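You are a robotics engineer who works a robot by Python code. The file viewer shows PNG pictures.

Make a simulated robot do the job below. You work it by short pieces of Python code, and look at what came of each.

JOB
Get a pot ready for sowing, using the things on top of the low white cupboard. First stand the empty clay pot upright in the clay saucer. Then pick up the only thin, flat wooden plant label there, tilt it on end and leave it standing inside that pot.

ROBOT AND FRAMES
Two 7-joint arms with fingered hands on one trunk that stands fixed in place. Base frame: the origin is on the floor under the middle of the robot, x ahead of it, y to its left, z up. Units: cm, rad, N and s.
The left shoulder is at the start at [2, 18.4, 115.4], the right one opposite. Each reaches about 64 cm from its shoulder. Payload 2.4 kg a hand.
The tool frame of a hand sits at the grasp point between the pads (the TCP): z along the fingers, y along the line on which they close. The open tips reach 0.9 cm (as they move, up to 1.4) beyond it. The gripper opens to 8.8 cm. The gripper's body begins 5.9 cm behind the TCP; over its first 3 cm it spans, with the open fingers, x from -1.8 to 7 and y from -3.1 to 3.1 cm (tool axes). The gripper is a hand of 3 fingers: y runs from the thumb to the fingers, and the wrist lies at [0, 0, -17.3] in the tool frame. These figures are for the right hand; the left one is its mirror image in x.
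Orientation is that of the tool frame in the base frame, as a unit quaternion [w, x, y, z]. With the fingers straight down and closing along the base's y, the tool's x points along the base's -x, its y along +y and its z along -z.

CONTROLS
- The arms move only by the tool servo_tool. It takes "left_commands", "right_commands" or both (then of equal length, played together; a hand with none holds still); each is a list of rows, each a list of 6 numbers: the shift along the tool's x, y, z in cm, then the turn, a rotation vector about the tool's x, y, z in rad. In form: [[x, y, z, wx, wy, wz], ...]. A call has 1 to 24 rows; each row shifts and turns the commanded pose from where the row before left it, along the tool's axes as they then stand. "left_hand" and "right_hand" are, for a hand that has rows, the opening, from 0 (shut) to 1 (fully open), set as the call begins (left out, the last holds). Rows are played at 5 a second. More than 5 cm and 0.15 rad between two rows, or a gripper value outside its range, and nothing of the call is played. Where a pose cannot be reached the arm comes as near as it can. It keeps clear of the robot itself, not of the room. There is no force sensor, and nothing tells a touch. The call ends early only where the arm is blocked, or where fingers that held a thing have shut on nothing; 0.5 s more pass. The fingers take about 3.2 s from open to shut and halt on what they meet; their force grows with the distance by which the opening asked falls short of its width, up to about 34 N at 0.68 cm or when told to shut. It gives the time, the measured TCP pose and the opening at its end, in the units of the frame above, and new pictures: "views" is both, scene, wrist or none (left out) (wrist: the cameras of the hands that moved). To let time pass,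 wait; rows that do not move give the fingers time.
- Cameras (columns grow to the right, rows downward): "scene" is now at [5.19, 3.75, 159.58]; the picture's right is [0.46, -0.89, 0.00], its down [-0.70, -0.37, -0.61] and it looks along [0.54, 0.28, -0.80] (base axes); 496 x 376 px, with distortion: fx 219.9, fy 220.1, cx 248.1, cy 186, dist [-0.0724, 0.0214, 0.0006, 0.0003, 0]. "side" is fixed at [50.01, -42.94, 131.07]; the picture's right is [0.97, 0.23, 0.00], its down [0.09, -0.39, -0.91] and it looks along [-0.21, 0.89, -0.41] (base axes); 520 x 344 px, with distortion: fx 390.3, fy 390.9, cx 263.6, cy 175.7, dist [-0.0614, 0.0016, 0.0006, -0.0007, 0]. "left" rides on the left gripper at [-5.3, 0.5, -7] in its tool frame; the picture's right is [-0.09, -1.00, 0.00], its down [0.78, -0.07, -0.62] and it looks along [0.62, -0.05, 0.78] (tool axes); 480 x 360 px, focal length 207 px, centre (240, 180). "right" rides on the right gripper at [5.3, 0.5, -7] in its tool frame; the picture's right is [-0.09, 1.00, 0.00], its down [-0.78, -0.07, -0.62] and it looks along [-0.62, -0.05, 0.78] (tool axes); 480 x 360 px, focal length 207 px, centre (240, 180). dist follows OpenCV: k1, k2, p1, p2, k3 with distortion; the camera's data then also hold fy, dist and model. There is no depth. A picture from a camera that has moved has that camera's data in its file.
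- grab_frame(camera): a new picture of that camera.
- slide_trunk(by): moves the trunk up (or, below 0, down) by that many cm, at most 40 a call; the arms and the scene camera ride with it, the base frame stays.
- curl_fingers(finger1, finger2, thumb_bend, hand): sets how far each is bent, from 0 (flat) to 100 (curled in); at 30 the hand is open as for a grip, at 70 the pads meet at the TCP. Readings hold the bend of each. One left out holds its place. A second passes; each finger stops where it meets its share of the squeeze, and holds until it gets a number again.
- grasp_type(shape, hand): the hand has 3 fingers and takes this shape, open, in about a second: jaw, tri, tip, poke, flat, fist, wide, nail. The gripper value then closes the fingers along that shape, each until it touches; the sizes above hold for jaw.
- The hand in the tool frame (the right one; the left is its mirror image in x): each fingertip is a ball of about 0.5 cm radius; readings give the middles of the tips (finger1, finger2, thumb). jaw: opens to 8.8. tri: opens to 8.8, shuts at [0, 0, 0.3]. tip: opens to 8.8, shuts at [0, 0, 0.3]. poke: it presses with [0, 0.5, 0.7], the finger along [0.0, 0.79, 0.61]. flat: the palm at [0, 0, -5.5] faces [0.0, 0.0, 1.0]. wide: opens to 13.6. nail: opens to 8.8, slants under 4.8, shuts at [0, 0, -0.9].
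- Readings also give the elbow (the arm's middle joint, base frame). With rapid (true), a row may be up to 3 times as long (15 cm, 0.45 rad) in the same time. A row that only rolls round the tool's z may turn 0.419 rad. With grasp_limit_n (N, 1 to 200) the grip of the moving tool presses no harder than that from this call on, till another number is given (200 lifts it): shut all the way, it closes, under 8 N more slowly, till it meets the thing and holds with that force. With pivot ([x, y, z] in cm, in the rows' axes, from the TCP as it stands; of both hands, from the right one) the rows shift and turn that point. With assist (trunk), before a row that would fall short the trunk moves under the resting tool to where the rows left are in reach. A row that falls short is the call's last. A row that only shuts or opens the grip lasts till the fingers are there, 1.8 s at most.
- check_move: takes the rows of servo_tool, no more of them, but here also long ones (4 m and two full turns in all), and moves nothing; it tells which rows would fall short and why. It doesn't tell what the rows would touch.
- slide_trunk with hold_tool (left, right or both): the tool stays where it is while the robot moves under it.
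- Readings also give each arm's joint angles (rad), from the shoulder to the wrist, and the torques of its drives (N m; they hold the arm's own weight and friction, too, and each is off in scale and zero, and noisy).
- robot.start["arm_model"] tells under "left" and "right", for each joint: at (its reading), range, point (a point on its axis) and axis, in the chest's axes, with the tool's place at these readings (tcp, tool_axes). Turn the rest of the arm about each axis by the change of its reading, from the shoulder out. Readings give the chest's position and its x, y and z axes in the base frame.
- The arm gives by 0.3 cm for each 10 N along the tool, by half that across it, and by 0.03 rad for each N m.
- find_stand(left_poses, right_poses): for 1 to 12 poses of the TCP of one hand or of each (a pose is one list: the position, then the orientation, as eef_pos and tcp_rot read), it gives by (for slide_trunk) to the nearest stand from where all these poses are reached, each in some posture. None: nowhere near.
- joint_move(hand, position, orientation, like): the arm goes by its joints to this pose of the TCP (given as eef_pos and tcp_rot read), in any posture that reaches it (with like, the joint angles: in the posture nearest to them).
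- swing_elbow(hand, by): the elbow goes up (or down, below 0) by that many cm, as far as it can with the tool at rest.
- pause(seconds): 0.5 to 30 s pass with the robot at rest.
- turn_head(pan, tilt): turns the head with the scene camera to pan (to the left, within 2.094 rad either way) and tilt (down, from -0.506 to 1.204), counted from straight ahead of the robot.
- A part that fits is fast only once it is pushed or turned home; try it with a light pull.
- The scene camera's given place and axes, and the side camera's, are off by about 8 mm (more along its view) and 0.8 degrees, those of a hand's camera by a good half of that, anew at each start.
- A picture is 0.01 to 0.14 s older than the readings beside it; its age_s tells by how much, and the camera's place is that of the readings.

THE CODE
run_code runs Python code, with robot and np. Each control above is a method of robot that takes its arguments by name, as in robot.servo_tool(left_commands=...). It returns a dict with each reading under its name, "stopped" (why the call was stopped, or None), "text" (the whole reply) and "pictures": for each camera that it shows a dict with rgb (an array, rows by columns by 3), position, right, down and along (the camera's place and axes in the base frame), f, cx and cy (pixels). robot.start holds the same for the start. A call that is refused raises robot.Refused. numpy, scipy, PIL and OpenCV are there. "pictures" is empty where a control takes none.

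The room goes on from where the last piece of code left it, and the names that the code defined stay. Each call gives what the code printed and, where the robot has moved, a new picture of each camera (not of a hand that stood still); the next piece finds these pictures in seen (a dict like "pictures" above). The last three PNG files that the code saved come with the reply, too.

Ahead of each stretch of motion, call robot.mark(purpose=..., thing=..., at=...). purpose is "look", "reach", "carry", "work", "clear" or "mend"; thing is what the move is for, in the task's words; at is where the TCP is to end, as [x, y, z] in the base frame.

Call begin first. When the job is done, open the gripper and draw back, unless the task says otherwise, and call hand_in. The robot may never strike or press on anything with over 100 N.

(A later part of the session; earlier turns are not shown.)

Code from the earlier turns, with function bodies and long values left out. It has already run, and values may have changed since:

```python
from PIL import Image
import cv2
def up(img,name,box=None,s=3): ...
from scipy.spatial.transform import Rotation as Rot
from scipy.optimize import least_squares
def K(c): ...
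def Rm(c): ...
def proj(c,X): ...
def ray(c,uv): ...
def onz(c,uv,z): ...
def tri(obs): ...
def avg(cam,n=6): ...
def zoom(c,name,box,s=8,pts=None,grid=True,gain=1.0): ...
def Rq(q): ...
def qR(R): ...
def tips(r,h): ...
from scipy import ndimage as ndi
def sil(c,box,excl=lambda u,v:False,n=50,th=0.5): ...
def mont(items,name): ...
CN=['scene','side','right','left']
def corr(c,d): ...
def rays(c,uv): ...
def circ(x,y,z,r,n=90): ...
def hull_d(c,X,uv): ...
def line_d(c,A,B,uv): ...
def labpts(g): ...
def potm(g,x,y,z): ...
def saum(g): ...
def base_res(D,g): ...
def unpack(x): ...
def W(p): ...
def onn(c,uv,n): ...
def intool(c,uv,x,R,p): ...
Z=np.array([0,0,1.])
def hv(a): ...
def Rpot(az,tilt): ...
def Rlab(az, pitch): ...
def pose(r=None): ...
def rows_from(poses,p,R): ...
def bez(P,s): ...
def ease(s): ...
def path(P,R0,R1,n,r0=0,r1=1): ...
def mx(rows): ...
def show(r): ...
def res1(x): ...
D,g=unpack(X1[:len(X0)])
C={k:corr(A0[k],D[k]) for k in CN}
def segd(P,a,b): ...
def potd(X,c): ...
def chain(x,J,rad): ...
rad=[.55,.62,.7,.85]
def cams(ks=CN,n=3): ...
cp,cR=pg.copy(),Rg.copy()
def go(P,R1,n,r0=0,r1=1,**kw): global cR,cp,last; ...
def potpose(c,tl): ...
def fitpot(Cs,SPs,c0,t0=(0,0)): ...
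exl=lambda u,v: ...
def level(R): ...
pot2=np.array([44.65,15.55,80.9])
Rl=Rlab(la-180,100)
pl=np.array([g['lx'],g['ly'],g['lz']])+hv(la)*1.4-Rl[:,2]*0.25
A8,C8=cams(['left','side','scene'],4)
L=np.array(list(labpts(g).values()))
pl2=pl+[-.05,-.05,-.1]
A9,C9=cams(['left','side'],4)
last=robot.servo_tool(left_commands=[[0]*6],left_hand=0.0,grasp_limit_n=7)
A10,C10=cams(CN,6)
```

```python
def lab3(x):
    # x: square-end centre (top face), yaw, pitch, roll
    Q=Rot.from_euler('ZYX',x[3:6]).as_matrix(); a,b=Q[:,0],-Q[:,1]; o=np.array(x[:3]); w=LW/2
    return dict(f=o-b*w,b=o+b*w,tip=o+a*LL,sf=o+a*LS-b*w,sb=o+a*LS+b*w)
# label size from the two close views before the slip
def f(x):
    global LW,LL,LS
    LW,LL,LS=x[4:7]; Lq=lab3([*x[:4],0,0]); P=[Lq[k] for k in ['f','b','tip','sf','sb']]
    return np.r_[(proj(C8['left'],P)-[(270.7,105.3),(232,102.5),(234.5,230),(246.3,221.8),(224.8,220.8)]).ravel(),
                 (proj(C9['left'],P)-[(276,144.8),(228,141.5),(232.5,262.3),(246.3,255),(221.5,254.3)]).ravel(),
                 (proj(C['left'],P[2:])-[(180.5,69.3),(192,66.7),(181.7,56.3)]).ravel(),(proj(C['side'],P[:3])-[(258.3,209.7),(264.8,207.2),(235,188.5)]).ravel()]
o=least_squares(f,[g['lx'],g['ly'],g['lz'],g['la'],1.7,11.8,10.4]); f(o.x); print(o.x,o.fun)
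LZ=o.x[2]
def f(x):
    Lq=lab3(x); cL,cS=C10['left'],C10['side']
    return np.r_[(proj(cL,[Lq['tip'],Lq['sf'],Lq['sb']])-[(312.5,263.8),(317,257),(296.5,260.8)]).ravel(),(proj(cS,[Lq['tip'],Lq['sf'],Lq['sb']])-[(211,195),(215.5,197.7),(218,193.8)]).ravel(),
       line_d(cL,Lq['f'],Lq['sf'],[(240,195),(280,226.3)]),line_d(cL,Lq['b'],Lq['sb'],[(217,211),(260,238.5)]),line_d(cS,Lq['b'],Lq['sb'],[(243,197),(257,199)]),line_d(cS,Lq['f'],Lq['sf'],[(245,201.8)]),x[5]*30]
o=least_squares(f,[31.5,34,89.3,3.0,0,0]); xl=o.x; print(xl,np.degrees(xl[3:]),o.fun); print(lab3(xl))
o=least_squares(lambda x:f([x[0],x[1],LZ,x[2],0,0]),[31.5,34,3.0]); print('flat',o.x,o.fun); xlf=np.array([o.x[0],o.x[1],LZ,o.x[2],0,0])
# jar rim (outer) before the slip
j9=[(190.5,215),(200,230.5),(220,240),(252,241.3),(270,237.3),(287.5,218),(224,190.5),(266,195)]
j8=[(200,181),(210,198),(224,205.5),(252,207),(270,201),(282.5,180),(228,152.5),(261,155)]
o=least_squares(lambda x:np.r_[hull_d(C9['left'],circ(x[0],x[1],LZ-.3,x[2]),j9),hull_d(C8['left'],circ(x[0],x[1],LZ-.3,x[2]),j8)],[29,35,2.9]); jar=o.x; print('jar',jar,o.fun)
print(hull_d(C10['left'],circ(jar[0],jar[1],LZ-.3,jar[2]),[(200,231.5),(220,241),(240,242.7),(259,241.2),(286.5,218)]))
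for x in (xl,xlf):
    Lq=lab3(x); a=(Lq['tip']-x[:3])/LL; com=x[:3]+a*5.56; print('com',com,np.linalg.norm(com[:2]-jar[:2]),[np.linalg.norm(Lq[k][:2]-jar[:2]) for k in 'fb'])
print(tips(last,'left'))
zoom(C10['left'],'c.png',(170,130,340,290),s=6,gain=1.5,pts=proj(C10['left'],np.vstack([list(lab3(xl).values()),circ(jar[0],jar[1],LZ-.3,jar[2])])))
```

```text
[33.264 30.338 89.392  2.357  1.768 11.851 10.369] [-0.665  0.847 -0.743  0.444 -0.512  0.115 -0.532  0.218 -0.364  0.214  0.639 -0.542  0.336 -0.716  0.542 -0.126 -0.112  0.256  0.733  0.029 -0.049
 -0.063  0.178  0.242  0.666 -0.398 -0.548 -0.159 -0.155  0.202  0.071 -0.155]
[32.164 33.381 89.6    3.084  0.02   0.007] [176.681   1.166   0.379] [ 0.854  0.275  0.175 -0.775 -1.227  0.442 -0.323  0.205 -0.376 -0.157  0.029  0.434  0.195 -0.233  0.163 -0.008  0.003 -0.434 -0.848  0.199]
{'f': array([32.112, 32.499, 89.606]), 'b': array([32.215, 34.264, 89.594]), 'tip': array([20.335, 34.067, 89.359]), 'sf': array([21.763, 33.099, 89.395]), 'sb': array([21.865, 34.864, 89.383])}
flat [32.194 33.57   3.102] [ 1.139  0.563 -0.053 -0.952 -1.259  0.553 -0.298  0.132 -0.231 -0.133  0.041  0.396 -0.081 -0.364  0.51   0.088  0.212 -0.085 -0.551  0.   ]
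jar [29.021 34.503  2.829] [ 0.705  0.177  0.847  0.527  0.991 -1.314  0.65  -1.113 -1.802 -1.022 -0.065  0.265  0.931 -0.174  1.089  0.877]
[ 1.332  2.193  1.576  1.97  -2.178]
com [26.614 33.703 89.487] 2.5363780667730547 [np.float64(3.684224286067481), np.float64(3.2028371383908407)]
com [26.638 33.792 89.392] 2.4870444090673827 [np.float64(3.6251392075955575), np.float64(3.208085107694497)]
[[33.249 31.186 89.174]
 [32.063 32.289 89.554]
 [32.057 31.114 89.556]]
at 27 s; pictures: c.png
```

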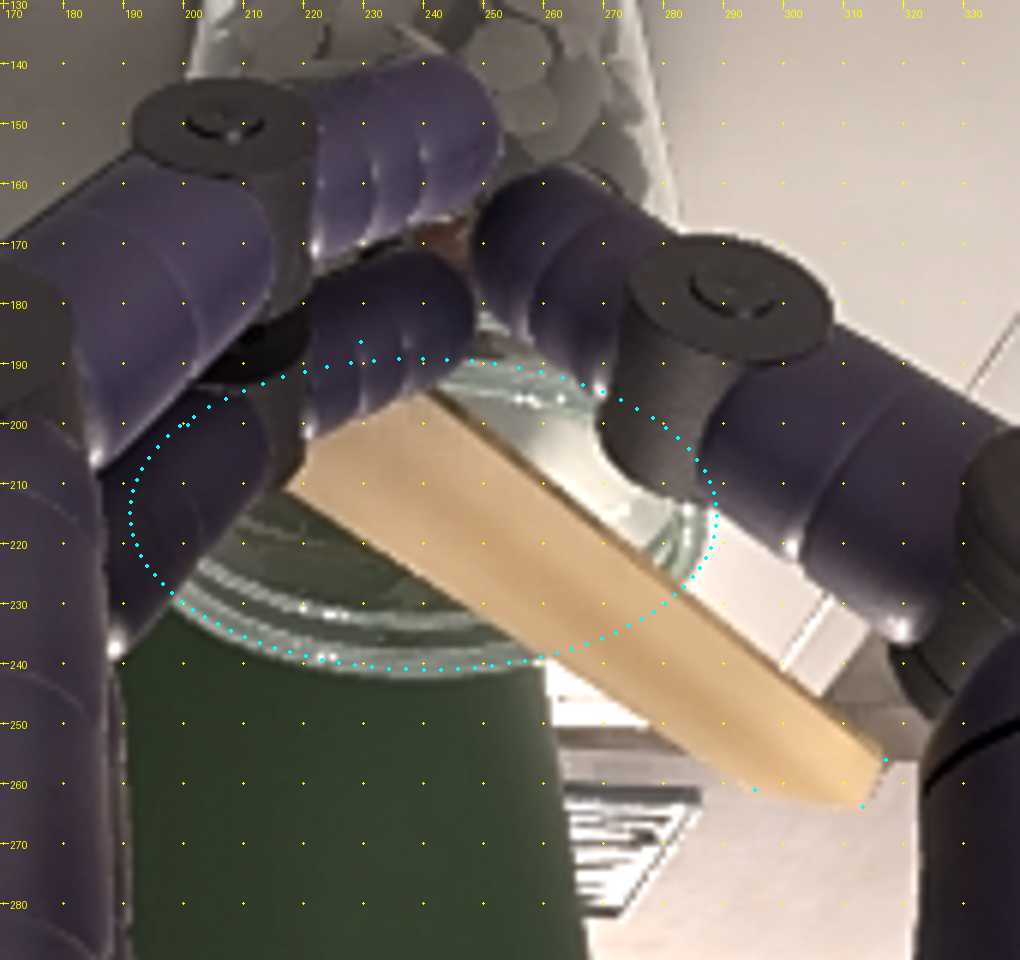

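```python
def edge(c,p0,p1,n=25,hw=3.5,chroma=False):
    a=c['rgb'].astype(float); I=(a[...,0]-a[...,2]) if chroma else a[...,0]
    p0=np.array(p0,float);p1=np.array(p1,float); d=(p1-p0)/np.linalg.norm(p1-p0); nn=np.array([-d[1],d[0]]); out=[]
    t=np.arange(-hw,hw+.01,.1)
    for s in np.linspace(0,1,n):
        q=p0+(p1-p0)*s
        v=np.mean([ndi.map_coordinates(I,[(q+d*k)[1]+t*nn[1],(q+d*k)[0]+t*nn[0]],order=1) for k in(-1,0,1)],0)
        gr=np.gradient(v); gr=np.clip(gr*np.sign(v[-1]-v[0]),0,None)**2
        out.append(q+nn*(gr@t)/gr.sum())
    return np.array(out)
def plane(c,uv):
    r=rays(c,uv); n=np.linalg.svd(r)[2][-1]
    for _ in range(2):
        e=np.abs(r@n); r=r[e<=np.quantile(e,.85)]; n=np.linalg.svd(r)[2][-1]
    return n,(r@n).std()*c['f']
for ch in (True,False):
  for nm,c,E in [('8',C8['left'],[((231.5,114),(225,217)),((269,114),(247.3,217))]),('9',C9['left'],[((227.5,155),(221.8,250)),((273.3,155),(247.5,250))]),('10',C10['left'],[((221,213.6),(293,259)),((244,197),(313,252.5))])]:
    (n1,s1),(n2,s2)=[plane(c,edge(c,*x,n=40,chroma=ch)) for x in E]
    a=np.cross(n1,n2);a/=np.linalg.norm(a);a*=-np.sign(a[0]); print(ch,nm,np.degrees(np.arctan2(a[1],a[0])).round(2),np.degrees(np.arcsin(a[2])).round(2),round(s1,2),round(s2,2))
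print(tri([(C10['left'],(312.5,263.8)),(C10['side'],(211,195))]),tri([(C9['left'],(232.5,262.3)),(C9['side'],(235,188.5))]))
```

```text
True 8 134.93 0.69 0.05 0.06
True 9 134.69 0.43 0.05 0.09
True 10 176.46 -1.21 0.08 0.14
False 8 134.97 0.38 0.07 0.1
False 9 134.7 0.42 0.08 0.06
False 10 -177.35 4.63 0.07 0.55
(array([20.397, 34.116, 89.366]), [array([-0. ,  0.3]), array([0. , 0.1])]) (array([24.832, 38.79 , 89.339]), [array([ 0.2, -0.4]), array([ 0. , -0.1])])
at 27 s; pictures: none, as the robot has not moved
```

```python
def strip(c,p0,p1,hw=7,s=10):
    p0=np.array(p0,float);p1=np.array(p1,float); Ln=np.linalg.norm(p1-p0); d=(p1-p0)/Ln; nn=np.array([-d[1],d[0]])
    U,V=np.meshgrid(np.arange(0,Ln,1/s),np.arange(-hw,hw,1/(3*s)))
    return cv2.remap(c['rgb'],(p0[0]+U*d[0]+V*nn[0]).astype(np.float32),(p0[1]+U*d[1]+V*nn[1]).astype(np.float32),cv2.INTER_CUBIC)
a=np.vstack([strip(C10['left'],(240,193.8),(317,255.7)),strip(C10['left'],(217,211),(297,261.5))])
a=np.clip(a*1.3,0,255).astype(np.uint8); a[::30,::10]=(0,255,255)
Image.fromarray(a).save('a.png')
zoom(C10['left'],'b.png',(205,165,295,240),s=13,gain=1.8)
```

```text
Traceback (most recent call last):
  File "code30", line 6, in <module>
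    a=np.vstack([strip(C10['left'],(240,193.8),(317,255.7)),strip(C10['left'],(217,211),(297,261.5))])
ValueError: all the input array dimensions except for the concatenation axis must match exactly, but along dimension 1, the array at index 0 has size 988 and the array at index 1 has size 947
at 27 s; pictures: none, as the robot has not moved
```

```python
a=np.vstack([strip(C10['left'],(240,193.8),(317,255.7))[:,:940],strip(C10['left'],(217,211),(297,261.5))[:,:940]])
a=np.clip(a*1.3,0,255).astype(np.uint8); a[::30,::10]=(0,255,255)
Image.fromarray(a).save('a.png')
zoom(C10['left'],'b.png',(205,165,295,240),s=13,gain=1.8)
```

```text
at 27 s; pictures: a.png, b.png
```

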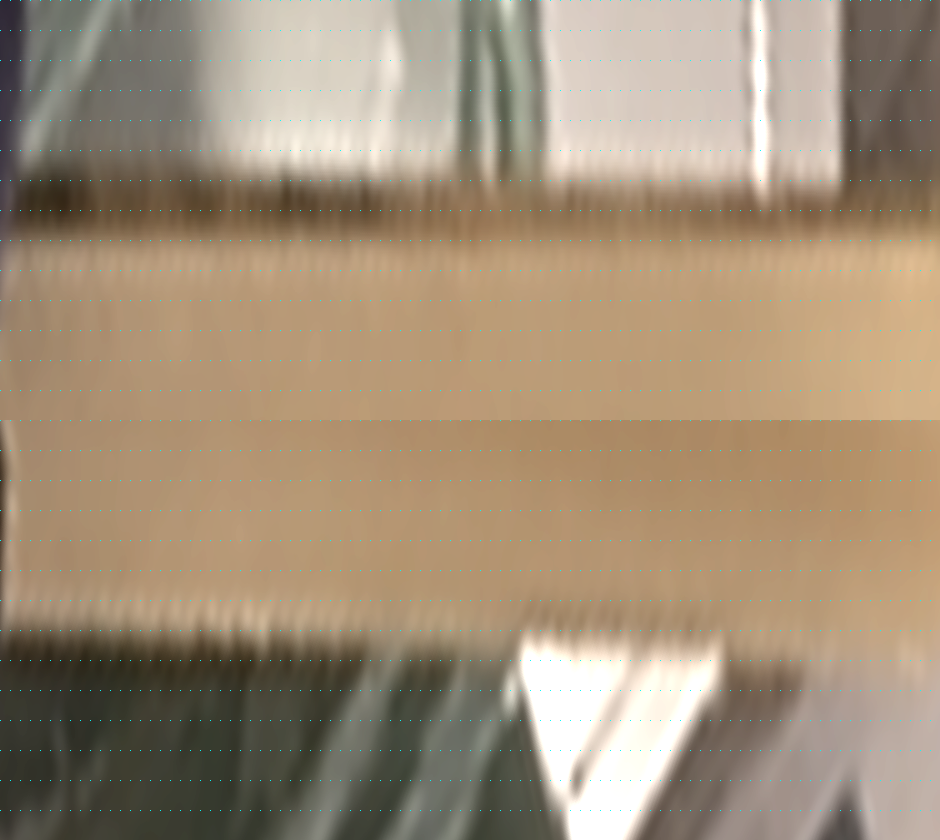

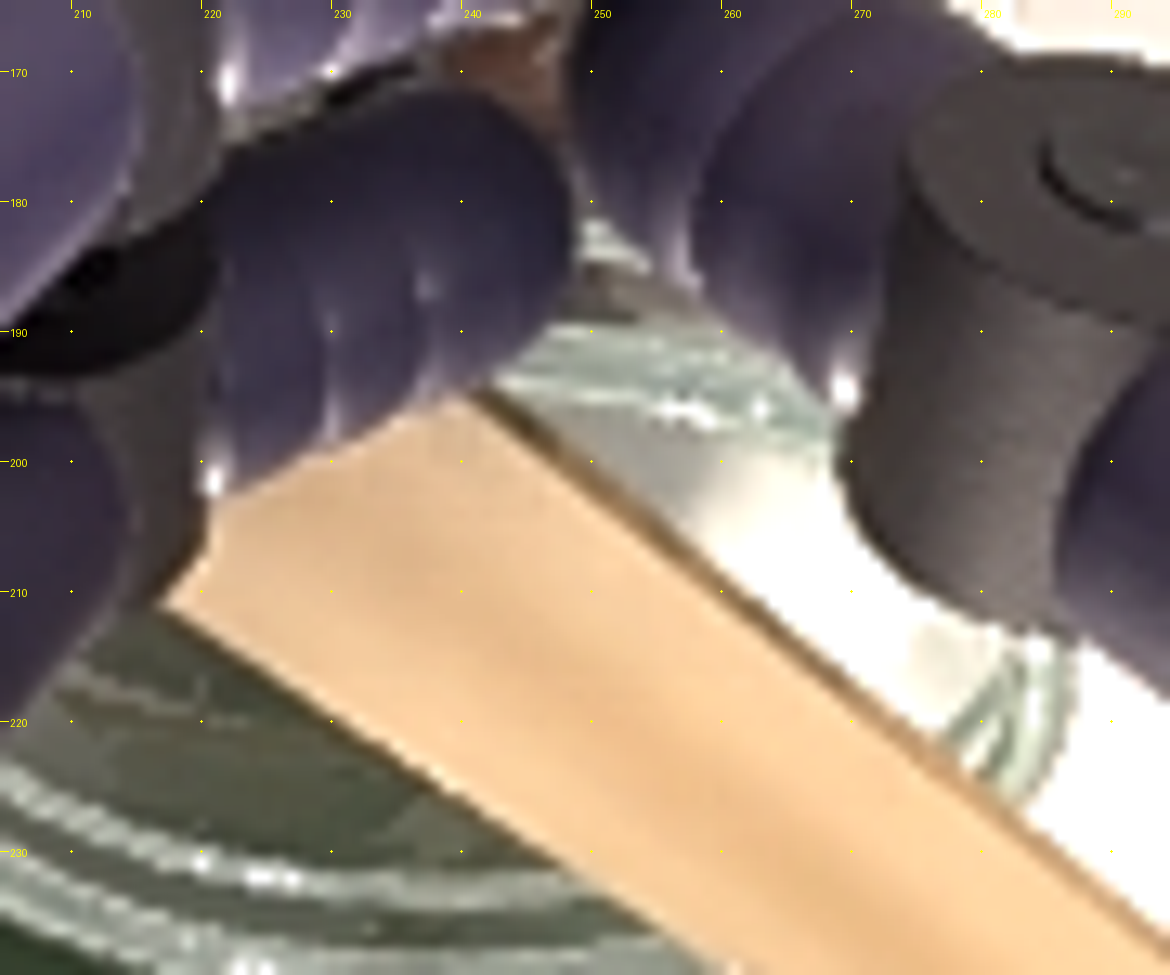

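```python
def sp(p0,p1,UV):
    p0=np.array(p0,float);p1=np.array(p1,float); d=(p1-p0)/np.linalg.norm(p1-p0); nn=np.array([-d[1],d[0]]); return np.array([p0+u*d+v*nn for u,v in UV])
c=C10['left']
ef=edge(c,*sp((240,193.8),(317,255.7),[(3,.9),(92,.9)]),n=60,hw=1.0); eb=np.vstack([edge(c,*sp((217,211),(297,261.5),[(3,0),(35,.6)]),n=30,hw=1.5),edge(c,*sp((217,211),(297,261.5),[(74,1.2),(79,1.3)]),n=10,hw=1.5)])
def widths(c,e1,e2,z):
    P=np.array([onz(c,u,z) for u in e1]);Q=np.array([onz(c,u,z) for u in e2])
    a=np.linalg.svd(P-P.mean(0))[2][0]; a*=-np.sign(a[0]); b=np.cross(a,Z)
    k=np.polyfit((Q-P.mean(0))@a,(Q-P.mean(0))@b,1); return k
for nm,cc,e1,e2 in [('10',c,ef,eb),('10m',c,sp((240,193.8),(317,255.7),[(2,.83),(45,.8),(90,.75)]),sp((217,211),(297,261.5),[(2,.07),(35,.6),(77,1.25)])),
   ('9',C9['left'],edge(C9['left'],(273.3,155),(247.5,250),chroma=True),edge(C9['left'],(227.5,155),(221.8,250),chroma=True))]:
    n1=np.linalg.svd(rays(cc,e1))[2][-1];n2=np.linalg.svd(rays(cc,e2))[2][-1]
    a=np.cross(n1,n2);a/=np.linalg.norm(a);a*=-np.sign(a[0]); print(nm,np.degrees(np.arctan2(a[1],a[0])).round(2),np.degrees(np.arcsin(a[2])).round(2),widths(cc,e1,e2,LZ))
```

```text
10 176.62 -0.84 [-0.004  1.798]
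10m 177.12 -0.33 [-0.002  1.815]
9 134.7 0.3 [0.003 1.802]
at 27 s; pictures: none, as the robot has not moved
```

```python
def rpose(r=None):
    r=r or last; return np.array(r['right_eef_pos'],float),Rq(r['right_tcp_rot'])
rp,rR=rpose(); print(rp,rR,last['right_joint angles'],last['right_elbow'])
tipL=np.array([20.38,34.1,LZ-.1]); aq=hv(-3.2); bq=hv(86.8)
def Rpin(gam,rho):
    gam,rho=np.radians([gam,rho]); b2=bq*np.cos(rho)-Z*np.sin(rho)
    z=np.cos(gam)*aq+np.sin(gam)*b2; x=-np.sin(gam)*aq+np.cos(gam)*b2
    return np.c_[x,np.cross(z,x),z]
def Rpl(az,pitch):
    t=np.radians(pitch); z=hv(az)*np.cos(t)-Z*np.sin(t); x=hv(az)*np.sin(t)+Z*np.cos(t); return np.c_[x,np.cross(z,x),z]
for gam in (60,70,80):
  for rho in (0,10,20):
    Q=Rpin(gam,rho); t=tipL+aq*2.2+Z*.25-Q[:,2]*.1; pre=t-Q[:,2]*4
    pp=path([rp,rp+[-2,8,-8],pre-Q[:,2]*6,pre],rR,Q,16)+[(t,Q),(t+[0,-3,6],Q)]
    Qp=Rpl(38,105-gam); tp=pot2+hv(38)*3.3+Z*10.5
    pp+=[(tp+Z*11,Qp),(tp,Qp)]
    print(gam,rho,np.round(t-17.3*Q[:,2],1),robot.check_move(right_commands=rows_from(pp,rp,rR))['text'].split('\n')[0])
```

```text
[ 27.21   4.56 106.25] [[-1.    -0.002  0.002]
 [-0.002  1.     0.   ]
 [-0.002 -0.    -1.   ]] [2.615, -0.105, 0.976, 1.464, -0.391, -1.304, -0.536] [14.89, -13.77, 127.17]
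60 0 [13.  19.4 89.5] right hand would fall short: row 14, 15, 16, 17, 18, 19, 20 (row 14: the arm would meet the robot's body; short by 1.1 cm and 0.087 rad; another posture of the arm reaches the last pose; with assist the robot looks for a place from which the rows are in reach)
60 10 [13.1 19.6 92.2] right hand would fall short: row 12, 13, 14, 15, 16, 17, 18, 19 (row 12: joint 2, 5 at its end (1 is at the shoulder); short by 1.1 cm and 0.052 rad; another posture of the arm reaches the last pose; with assist the robot looks for a place from which the rows are in reach)
60 20 [13.1 20.3 94.7] right hand would fall short: row 12, 13, 14, 15, 16, 17, 18, 19, 20 (row 12: joint 2 at its end (1 is at the shoulder); short by 1.6 cm and 0.087 rad; another posture of the arm reaches the last pose; with assist the robot looks for a place from which the rows are in reach)
70 0 [15.7 18.  89.5] right hand would fall short: row 16, 17, 18, 19, 20 (row 16: the arm would meet the robot's body; short by 0.4 cm and 0.035 rad; another posture of the arm reaches the last pose; with assist the robot looks for a place from which the rows are in reach)
70 10 [15.7 18.2 92.4] right hand would fall short: row 17, 18, 19, 20 (row 17: the arm would meet the robot's body; short by 4.0 cm and 0.0 rad; another posture of the arm reaches the last pose; with assist the robot looks for a place from which the rows are in reach)
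70 20 [15.8 19.  95.1] right hand would fall short: row 14, 15, 16, 17, 18, 19, 20 (row 14: joint 2, 5 at its end (1 is at the shoulder); short by 0.7 cm and 0.035 rad; another posture of the arm reaches the last pose; with assist the robot looks for a place from which the rows are in reach)
80 0 [18.6 17.  89.5] right hand would fall short: row 17, 18, 19 (row 17: the arm would meet the robot's body; short by 2.6 cm and 0.0 rad; another posture of the arm reaches the last pose; with assist the robot looks for a place from which the rows are in reach)
80 10 [18.6 17.3 92.5] right hand would fall short: row 17, 18, 19, 20 (row 17: the arm would meet the robot's body; short by 2.1 cm and 0.0 rad; another posture of the arm reaches the last pose; with assist the robot looks for a place from which the rows are in reach)
80 20 [18.7 18.1 95.4] right hand would fall short: row 17, 18, 19, 20 (row 17: the arm would meet the robot's body; short by 3.5 cm and 0.0 rad; another posture of the arm reaches the last pose; with assist the robot looks for a place from which the rows are in reach)
at 27 s; pictures: scene, side
```

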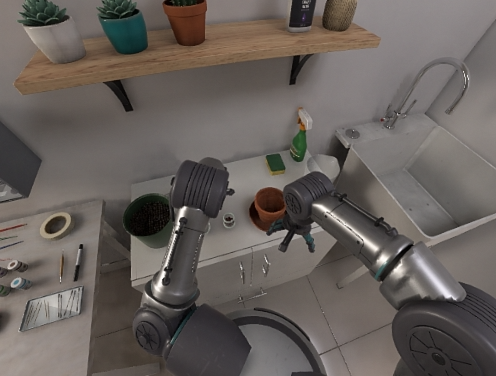

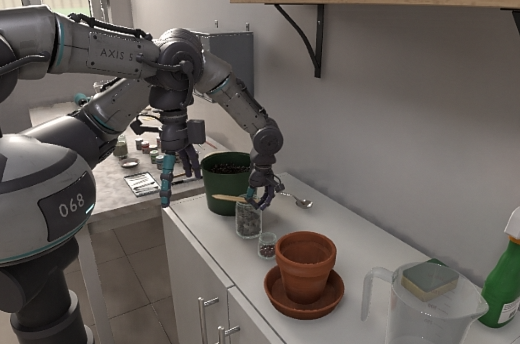

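```python
for gam in (75,85,90,100):
  for rho in (-5,0,10):
    Q=Rpin(gam,rho); t=tipL+aq*2.5+Z*.25-Q[:,2]*.1; pre=t-Q[:,2]*4
    pp=path([rp,rp+[3,0,-12],pre-Q[:,2]*10,pre],rR,Q,16)+[(t,Q)]
    print(gam,rho,np.round(t-17.3*Q[:,2],1),robot.check_move(right_commands=rows_from(pp,rp,rR))['text'].split('\n')[0],robot.find_stand(right_poses=[[*map(float,t),*map(float,qR(Q))]])['text'])
Rpush=Rlab(-3.2,90)
p0=tipL-Rpush@np.array([-1.35,2.75,0.05])
Qn=None
def Rlpin(gam,rho,dr=176.8):
    gam,rho=np.radians([gam,rho]); a=hv(dr); b2=hv(dr-90)*np.cos(rho)-Z*np.sin(rho)
    z=np.cos(gam)*a+np.sin(gam)*b2; x=np.sin(gam)*a-np.cos(gam)*b2
    return np.c_[x,np.cross(z,x),z]
for gam,rho in [(75,20),(80,15),(85,15)]:
    Qn=Rlpin(gam,rho); t=tipL+aq*(3.3+LL-1.45)+Z*.3
    pp=[(cp+[.5,-.7,.3],cR),(cp+[0,-1,4],cR),(p0-aq*1.2+Z*4,Rpush),(p0-aq*1.2,Rpush),(p0+aq*3.3,Rpush),(p0+aq*2.8+Z*4,Rpush),(t-Qn[:,2]*4+Z*3,Qn),(t-Qn[:,2]*3,Qn),(t,Qn),(t+Z*6,Qn),(pot2+hv(20)*3.8+Z*21,Rlab(20,105-gam)),(pot2+hv(20)*3.8+Z*10.7,Rlab(20,105-gam))]
    print(p0,t,robot.check_move(left_commands=rows_from(pp,cp,cR))['text'].split('\n')[0])
```

```text
75 -5 [17.4 17.5 88.1] right hand would fall short: row 17 (row 17: the arm would meet the robot's body; short by 4.0 cm and 0.0 rad; no clear posture reaches the last pose from here; with assist the robot looks for a place from which the rows are in reach) by: None
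75 0 [17.4 17.4 89.5] right hand would fall short: row 17 (row 17: the arm would meet the robot's body; short by 3.3 cm and 0.0 rad; no clear posture reaches the last pose from here; with assist the robot looks for a place from which the rows are in reach) by: None
75 10 [17.5 17.7 92.5] right hand would fall short: row 17 (row 17: the arm would meet the robot's body; short by 2.8 cm and 0.0 rad; no clear posture reaches the last pose from here; with assist the robot looks for a place from which the rows are in reach) by: None
85 -5 [20.4 16.8 88. ] right hand would fall short: row 17 (row 17: the arm would meet the robot's body; short by 2.9 cm and 0.0 rad; no clear posture reaches the last pose from here; with assist the robot looks for a place from which the rows are in reach) by: None
85 0 [20.4 16.7 89.5] right hand would fall short: row 17 (row 17: the arm would meet the robot's body; short by 2.1 cm and 0.0 rad; no clear posture reaches the last pose from here; with assist the robot looks for a place from which the rows are in reach) by: None
85 10 [20.4 17.  92.6] right hand would fall short: row 17 (row 17: joint 2 at its end (1 is at the shoulder); short by 1.8 cm and 0.0 rad; no clear posture reaches the last pose from here; with assist the robot looks for a place from which the rows are in reach) by: None
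90 -5 [21.9 16.7 88. ] right hand would fall short: row 17 (row 17: joint 2 at its end (1 is at the shoulder); short by 2.9 cm and 0.0 rad; no clear posture reaches the last pose from here; with assist the robot looks for a place from which the rows are in reach) by: None
90 0 [21.9 16.6 89.5] right hand would fall short: row 17 (row 17: the arm would meet the robot's body; short by 2.1 cm and 0.0 rad; no clear posture reaches the last pose from here; with assist the robot looks for a place from which the rows are in reach) by: None
90 10 [21.9 16.9 92.6] right hand would fall short: row 17 (row 17: joint 2 at its end (1 is at the shoulder); short by 1.9 cm and 0.0 rad; no clear posture reaches the last pose from here; with assist the robot looks for a place from which the rows are in reach) by: None
100 -5 [24.9 16.7 88. ] right hand would fall short: row 16, 17 (row 16: the arm would meet the robot's body; short by 0.8 cm and 0.035 rad; no clear posture reaches the last pose from here; with assist the robot looks for a place from which the rows are in reach) by: None
100 0 [24.9 16.7 89.5] right hand would fall short: row 17 (row 17: the arm would meet the robot's body; short by 4.0 cm and 0.0 rad; no clear posture reaches the last pose from here; with assist the robot looks for a place from which the rows are in reach) by: None
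100 10 [25.  16.9 92.5] right hand would fall short: row 17 (row 17: the arm would meet the robot's body; short by 2.4 cm and 0.0 rad; no clear posture reaches the last pose from here; with assist the robot looks for a place from which the rows are in reach) by: None
[18.879 31.43  89.342] [34.06  33.335 89.592] left hand would fall short: row 12 (row 12: joint 5, 7 at its end (1 is at the shoulder); short by 2.0 cm and 0.0 rad; another posture of the arm reaches the last pose; with assist the robot looks for a place from which the rows are in reach)
[18.879 31.43  89.342] [34.06  33.335 89.592] left hand would fall short: row 12 (row 12: joint 5, 7 at its end (1 is at the shoulder); short by 5.9 cm and 0.017 rad; another posture of the arm reaches the last pose; with assist the robot looks for a place from which the rows are in reach)
[18.879 31.43  89.342] [34.06  33.335 89.592] left hand would fall short: row 12 (row 12: joint 5, 7 at its end (1 is at the shoulder); short by 10.2 cm and 0.0 rad; another posture of the arm reaches the last pose; with assist the robot looks for a place from which the rows are in reach)
at 27 s; pictures: scene, side
```

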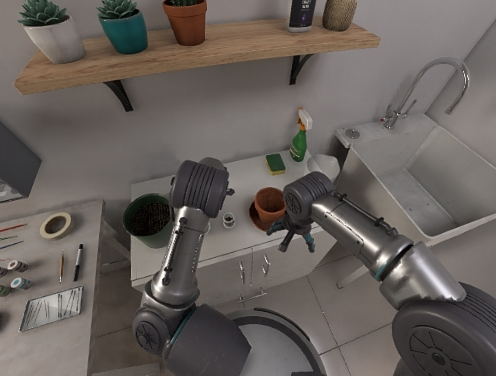

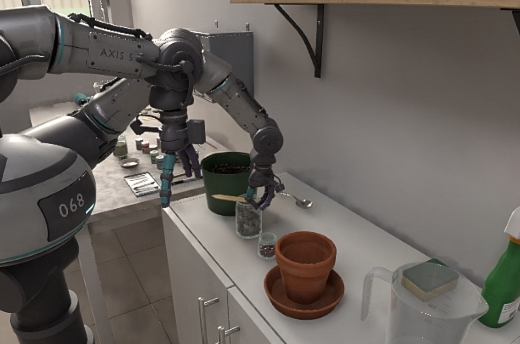

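```python
for gam,rho in [(75,20)]:
  for az in (-44,-25,-10,5,40,60):
    Qn=Rlpin(gam,rho); t=tipL+aq*(3.3+LL-1.45)+Z*.3
    pp=[(cp+[.5,-.7,.3],cR),(cp+[0,-1,4],cR),(p0-aq*1.2+Z*4,Rpush),(p0-aq*1.2,Rpush),(p0+aq*3.3,Rpush),(p0+aq*2.8+Z*4,Rpush),(t-Qn[:,2]*4+Z*3,Qn),(t-Qn[:,2]*3,Qn),(t,Qn),(t+Z*6,Qn),(pot2+hv(az)*3.8+Z*21,Rlab(az,105-gam)),(pot2+hv(az)*3.8+Z*10.7,Rlab(az,105-gam))]
    print(az,robot.check_move(left_commands=rows_from(pp,cp,cR))['text'].split('\n')[0])
tg=cp+[.3,-1.3,3.0]
robot.mark(purpose='mend',thing='wooden plant label',at=[float(v) for v in tg])
go([cp+[.7,-1.3,.5],tg],cR,5)
A11,C11=cams(['left','side','scene'],4)
Lq=np.array(list(lab3(xl).values()))
zoom(C11['side'],'a.png',(195,160,295,240),s=10,gain=1.4,pts=proj(C11['side'],Lq))
zoom(C11['left'],'b.png',(160,100,340,280),s=6,gain=1.5,pts=proj(C11['left'],Lq))
```

```text
-44 every row is in reach
-25 every row is in reach
-10 every row is in reach
5 every row is in reach
40 left hand would fall short: row 12 (row 12: joint 5, 7 at its end (1 is at the shoulder); short by 8.7 cm and 0.0 rad; another posture of the arm reaches the last pose; with assist the robot looks for a place from which the rows are in reach)
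60 left hand would fall short: row 11, 12 (row 11: the arm would meet the other arm; short by 8.3 cm and 0.611 rad; another posture of the arm reaches the last pose; with assist the robot looks for a place from which the rows are in reach)
stopped stopped in row 1 (left hand): the held thing left the tool; the commanded pose is now the measured one
time_s 27.9
left_eef_pos [32.38, 31.21, 89.43]
left_tcp_rot [-0.079, 0.378, 0.922, 0.032]
left_width 0.01
left_bend [72.0, 72.0, 70.0]
left_fingertips [[-0.83, 0.2, 0.28], [0.77, 0.19, 0.28], [0.0, -0.29, 0.19]]
left_joint angles [2.332, 0.066, -0.38, 1.705, 0.113, -0.733, 0.38]
left_joint torques [10.03, -2.14, -0.23, -1.21, 0.03, -0.08, 0.07]
left_elbow [20.93, 21.0, 122.34]
chest position [0.14, -0.09, 107.37]
err [-0.167  1.172 -3.007] [-0.003 -0.002  0.001] (np.float64(0.9360082423073337), np.float64(9.38041184306743e-17))
at 28 s; pictures: scene, side, a.png, b.png
```

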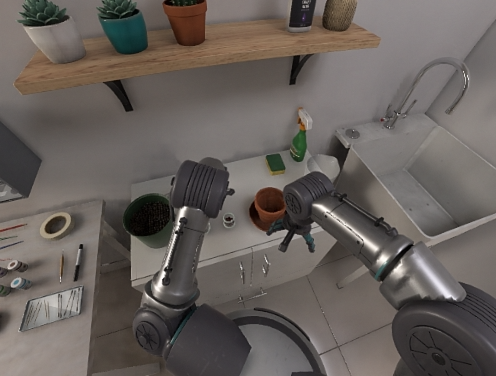

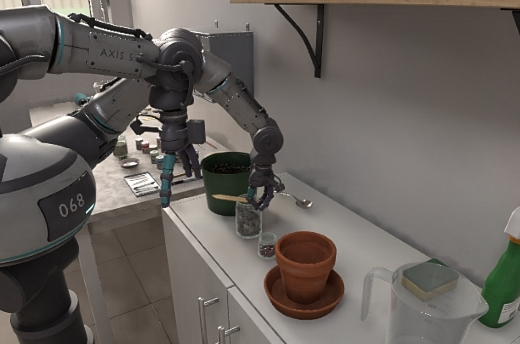

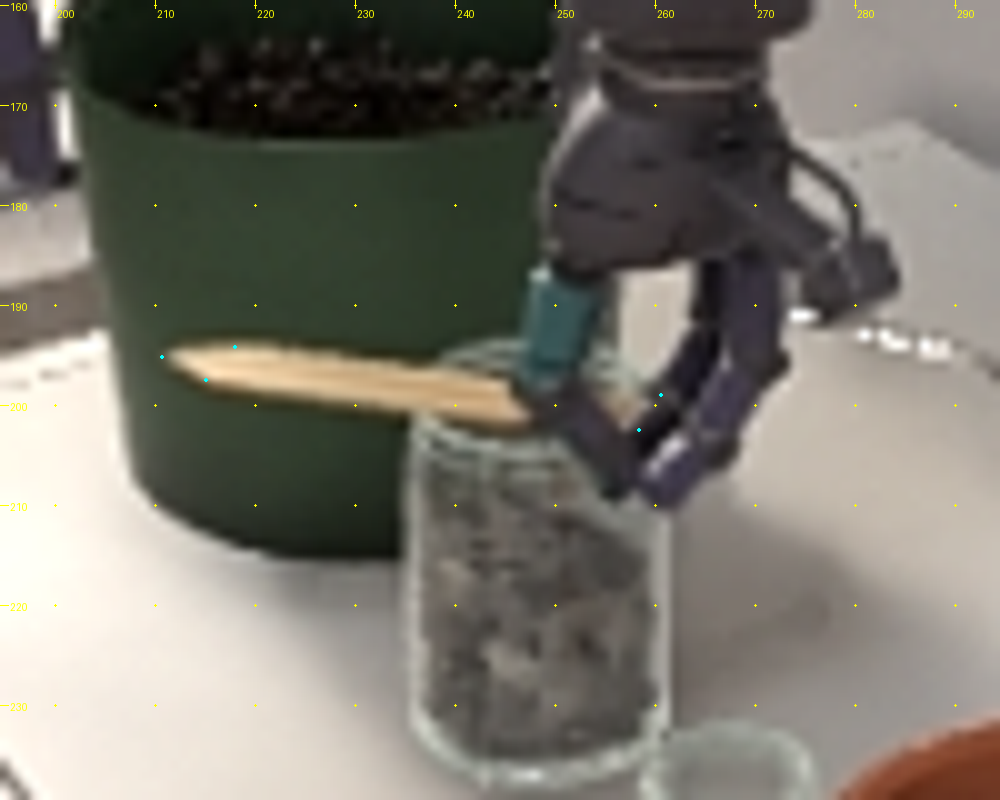

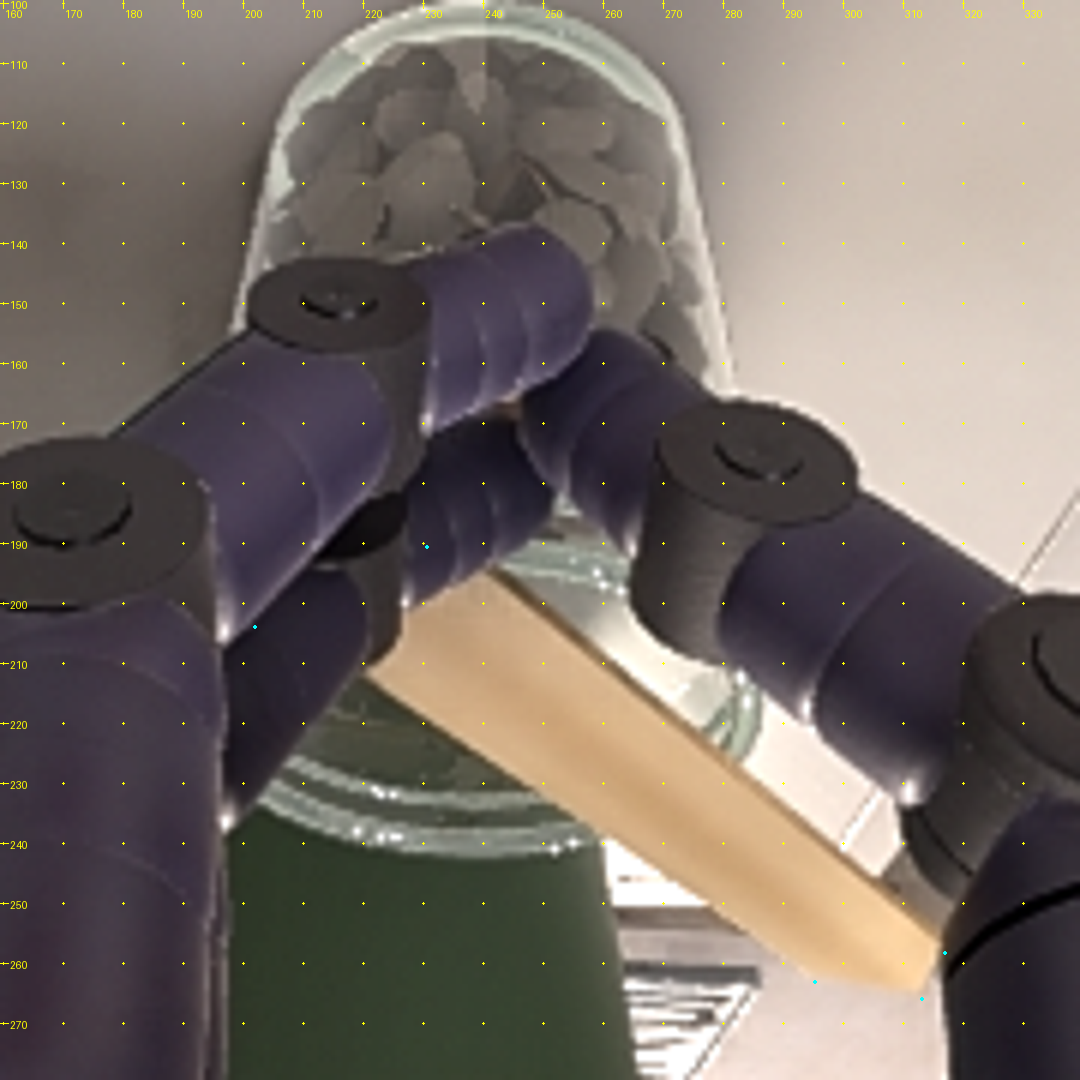

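```python
cp,cR=pose()
tg=cp+[-.3,-1.2,3.0]
go([cp+[.5,-.9,.8],tg],cR,4)
A11,C11=cams(['left','side','scene'],4)
zoom(C11['side'],'a.png',(195,160,295,240),s=10,gain=1.4,pts=proj(C11['side'],Lq))
zoom(C11['left'],'b.png',(160,100,340,280),s=6,gain=1.5,pts=proj(C11['left'],Lq))
```

```text
stopped None
time_s 29.1
left_eef_pos [32.09, 30.1, 92.39]
left_tcp_rot [-0.079, 0.378, 0.922, 0.033]
left_width 0.01
left_bend [72.0, 72.0, 70.0]
left_fingertips [[-0.8, 0.14, 0.35], [0.77, 0.19, 0.28], [0.0, -0.29, 0.19]]
left_joint angles [2.431, 0.016, -0.38, 1.745, 0.115, -0.803, 0.394]
left_joint torques [8.55, -1.58, -0.42, -1.2, -0.01, -0.07, 0.05]
left_elbow [19.24, 19.98, 123.98]
chest position [0.13, -0.09, 107.37]
err [ 0.01  0.09 -0.04] [ 0.002 -0.001 -0.   ] (np.float64(1.1350007390826726), np.float64(6.938892126102757e-18))
at 29 s; pictures: scene, left, side, a.png, b.png
```

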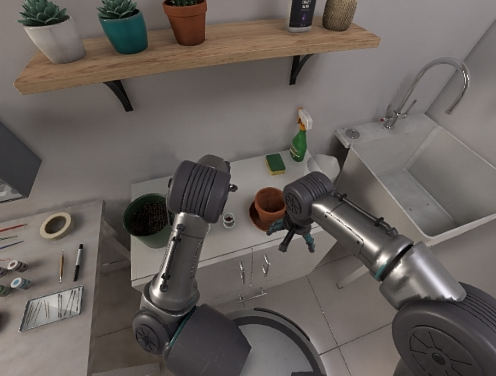

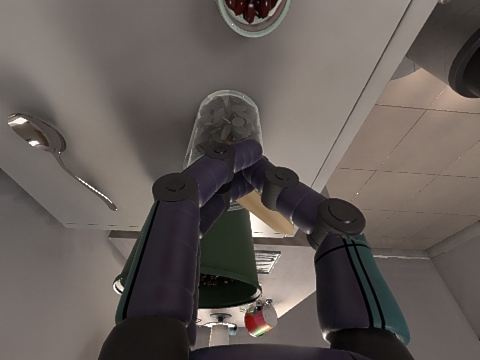

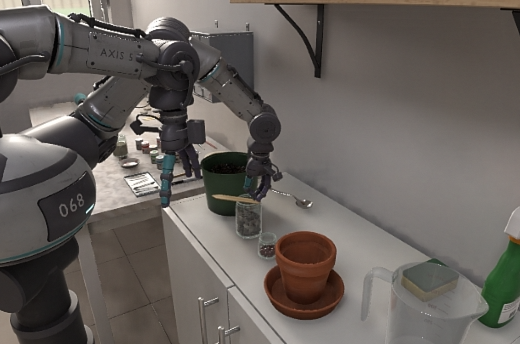

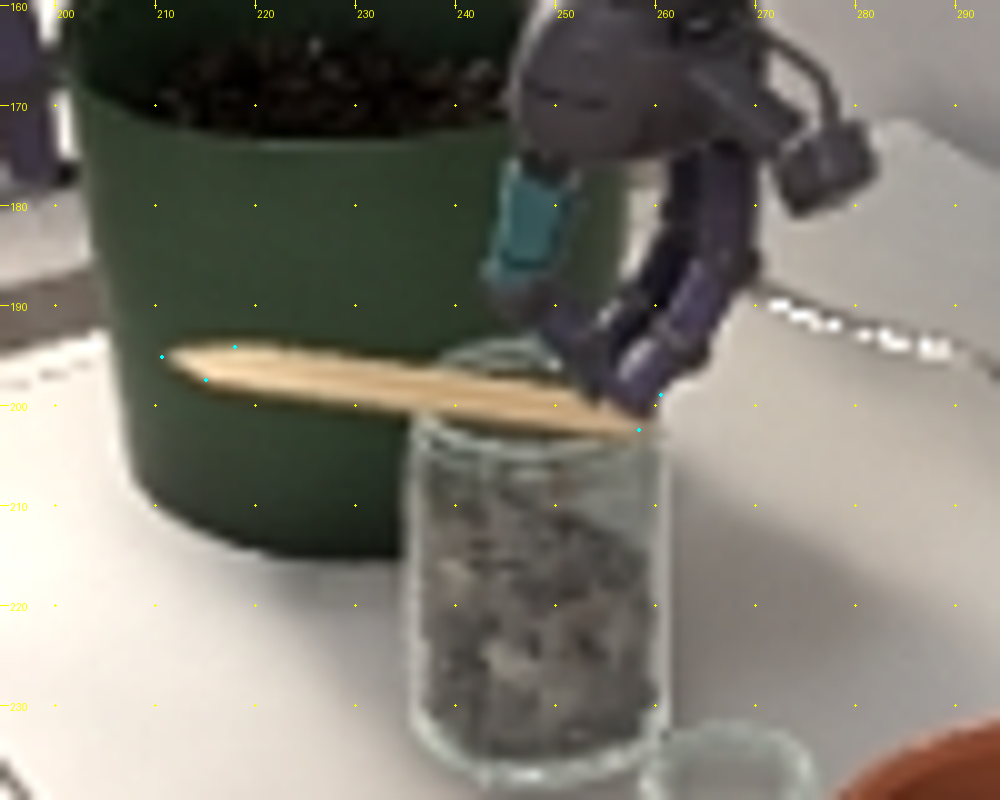

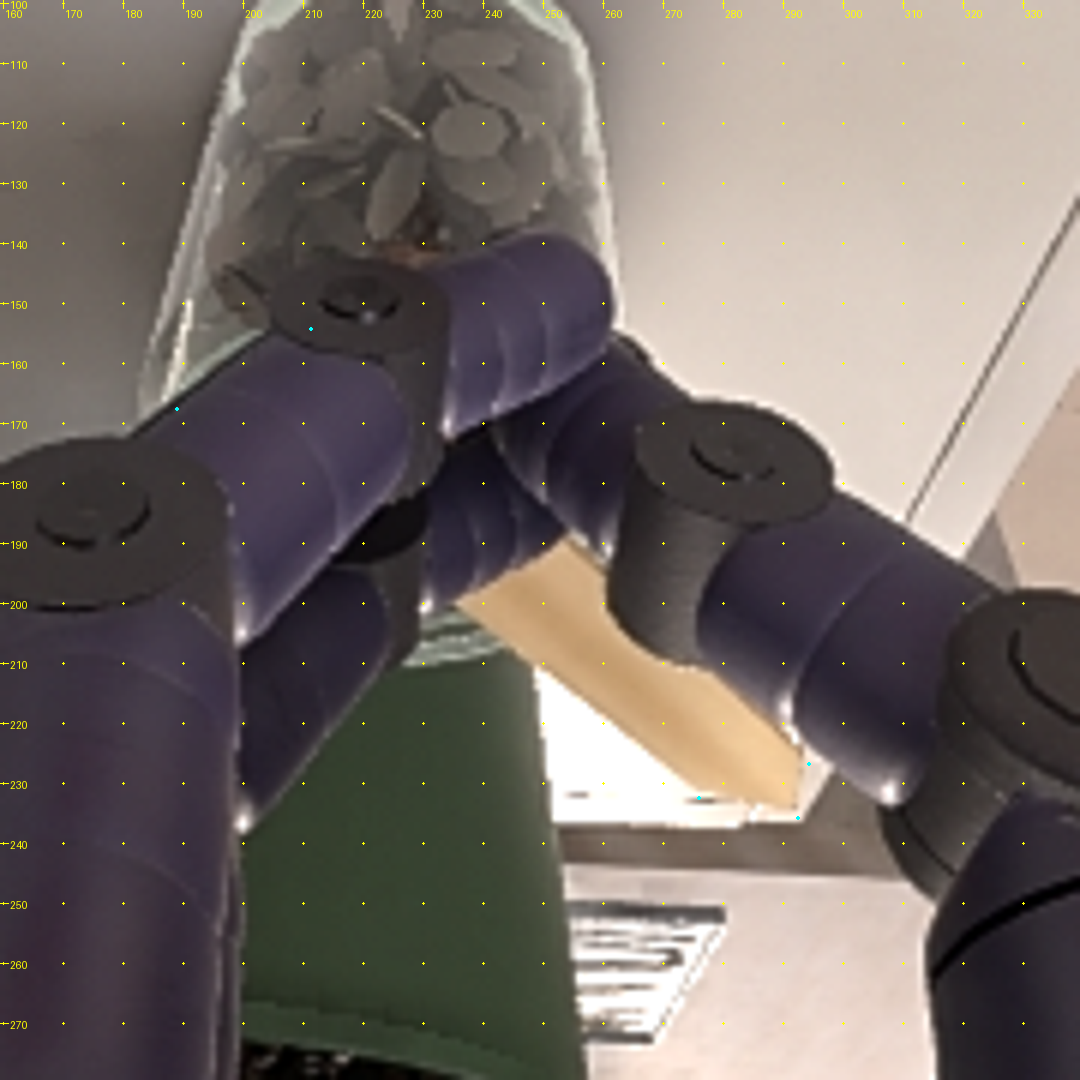

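```python
Hs=np.array(chain(-.8,[(2.55,.38),(3.25,-.75),(3.4,-3.0),(1.9,-6)],rad)+chain(.8,[(2.55,.38),(3.25,-.75),(3.4,-3.0),(1.9,-6)],rad)+chain(0,[(-2.6,.2),(-3.25,-.85),(-3.8,-3.0),(-1.9,-6)],rad)+[[-5.6,.5,-7.3,1.6],[3,0,-7,1.8],[0,0,-7.5,2.6],[0,0,-12.5,3.4],[0,0,-17.3,4.0]])
def labd(X,tip,a):
    b=np.cross(Z,a); Y=np.c_[(X-tip)@a-LL/2,(X-tip)@b,X[:,2]-tip[2]]
    return np.linalg.norm(np.clip(np.abs(Y)-[LL/2,LW/2,.1],0,None),axis=1)
def cyld(X,c,r,top): return np.linalg.norm(np.clip(np.c_[np.linalg.norm(X[:,:2]-c[:2],axis=1)-r,X[:,2]-top],0,None),axis=1)
def clear(pp,tip,a,H=None):
    H=Hs if H is None else H
    for q,Q in pp:
        X=q+H[:,:3]@Q.T
        print(np.round(q,1),{k:round(float((v-H[:,3]).min()),1) for k,v in dict(lab=labd(X,tip,a),jar=cyld(X,jar,3.15,89.2),small=cyld(X,np.array([35.4,27.1]),2.3,84.6),green=cyld(X,np.array([21.2,47.2]),7.6,92.5),pot=cyld(X,pot2,5.45,90.7)).items()})
tipL=np.array([20.42,34.1,LZ-.1])
p0=tipL-Rpush@np.array([-1.38,2.72,0.05])
st=p0-aq*1.1
P=[cp+[-7,-.5,.5],st+[-.3,-1.5,2.5],st]
clear(path([cp]+P,cR,Rpush,11),tipL,aq)
```

```text
[31.1 29.9 92.5] {'lab': 2.3, 'jar': 2.6, 'small': 7.2, 'green': 10.3, 'pot': 9.6}
[29.5 29.9 92.5] {'lab': 2.4, 'jar': 2.5, 'small': 7.6, 'green': 9.3, 'pot': 10.4}
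[27.6 29.8 92.5] {'lab': 2.4, 'jar': 2.3, 'small': 8.4, 'green': 8.1, 'pot': 11.7}
[25.4 29.8 92.4] {'lab': 2.3, 'jar': 2.2, 'small': 9.6, 'green': 7.0, 'pot': 13.2}
[23.2 29.9 92.2] {'lab': 2.0, 'jar': 2.5, 'small': 11.0, 'green': 6.1, 'pot': 14.8}
[21.3 30.1 91.8] {'lab': 1.6, 'jar': 3.5, 'small': 12.6, 'green': 5.6, 'pot': 16.5}
[19.7 30.4 91.3] {'lab': 1.1, 'jar': 4.7, 'small': 13.9, 'green': 5.3, 'pot': 17.9}
[18.6 30.7 90.8] {'lab': 0.6, 'jar': 5.6, 'small': 14.4, 'green': 5.1, 'pot': 19.0}
[18.  31.  90.2] {'lab': 0.7, 'jar': 6.2, 'small': 14.5, 'green': 4.8, 'pot': 19.8}
[17.8 31.3 89.7] {'lab': 1.0, 'jar': 6.5, 'small': 14.5, 'green': 4.5, 'pot': 20.2}
[17.8 31.5 89.3] {'lab': 1.1, 'jar': 6.5, 'small': 14.4, 'green': 4.3, 'pot': 20.5}
at 29 s; pictures: none, as the robot has not moved
```

```python
robot.mark(purpose='mend',thing='wooden plant label',at=[float(v) for v in p0+aq*3.3])
go([cp+[-7,-.8,.5],st+[-.8,-2.2,3.2],st],Rpush,12,left_hand=0.45)
A12,C12=cams(['left','side','scene'],4)
zoom(C12['side'],'a.png',(175,150,275,230),s=10,gain=1.4,pts=proj(C12['side'],np.vstack([Lq,tips(last,'left')])))
p,R=pose(); ct=p+R@[-1.38,2.72,0.05]
zoom(C12['left'],'b.png',(100,0,300,200),s=5,gain=1.5,pts=proj(C12['left'],np.vstack([Lq[2:],ct,ct+aq*.5,tips(last,'left')])))
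print(ct,tipL)
```

```text
stopped None
time_s 31.8
left_eef_pos [17.71, 31.59, 89.43]
left_tcp_rot [0.001, 0.029, 1.0, 0.001]
left_width 3.95
left_bend [52.0, 52.0, 52.0]
left_fingertips [[-0.8, 2.53, 0.24], [0.78, 2.51, 0.3], [0.03, -2.66, 0.2]]
left_joint angles [2.733, 0.236, -0.663, 2.452, 0.323, -0.237, 0.503]
left_joint torques [4.81, -3.27, 0.09, -0.66, 0.04, 0.05, 0.05]
left_elbow [12.81, 25.54, 127.76]
chest position [0.13, -0.07, 107.37]
err [-0.082  0.067  0.088] [ 0.002 -0.002 -0.002] (np.float64(2.0806165859417387), np.float64(0.08129768069533559))
[19.245 34.226 89.388] [20.42  34.1   89.292]
at 32 s; pictures: scene, left, side, a.png, b.png
```

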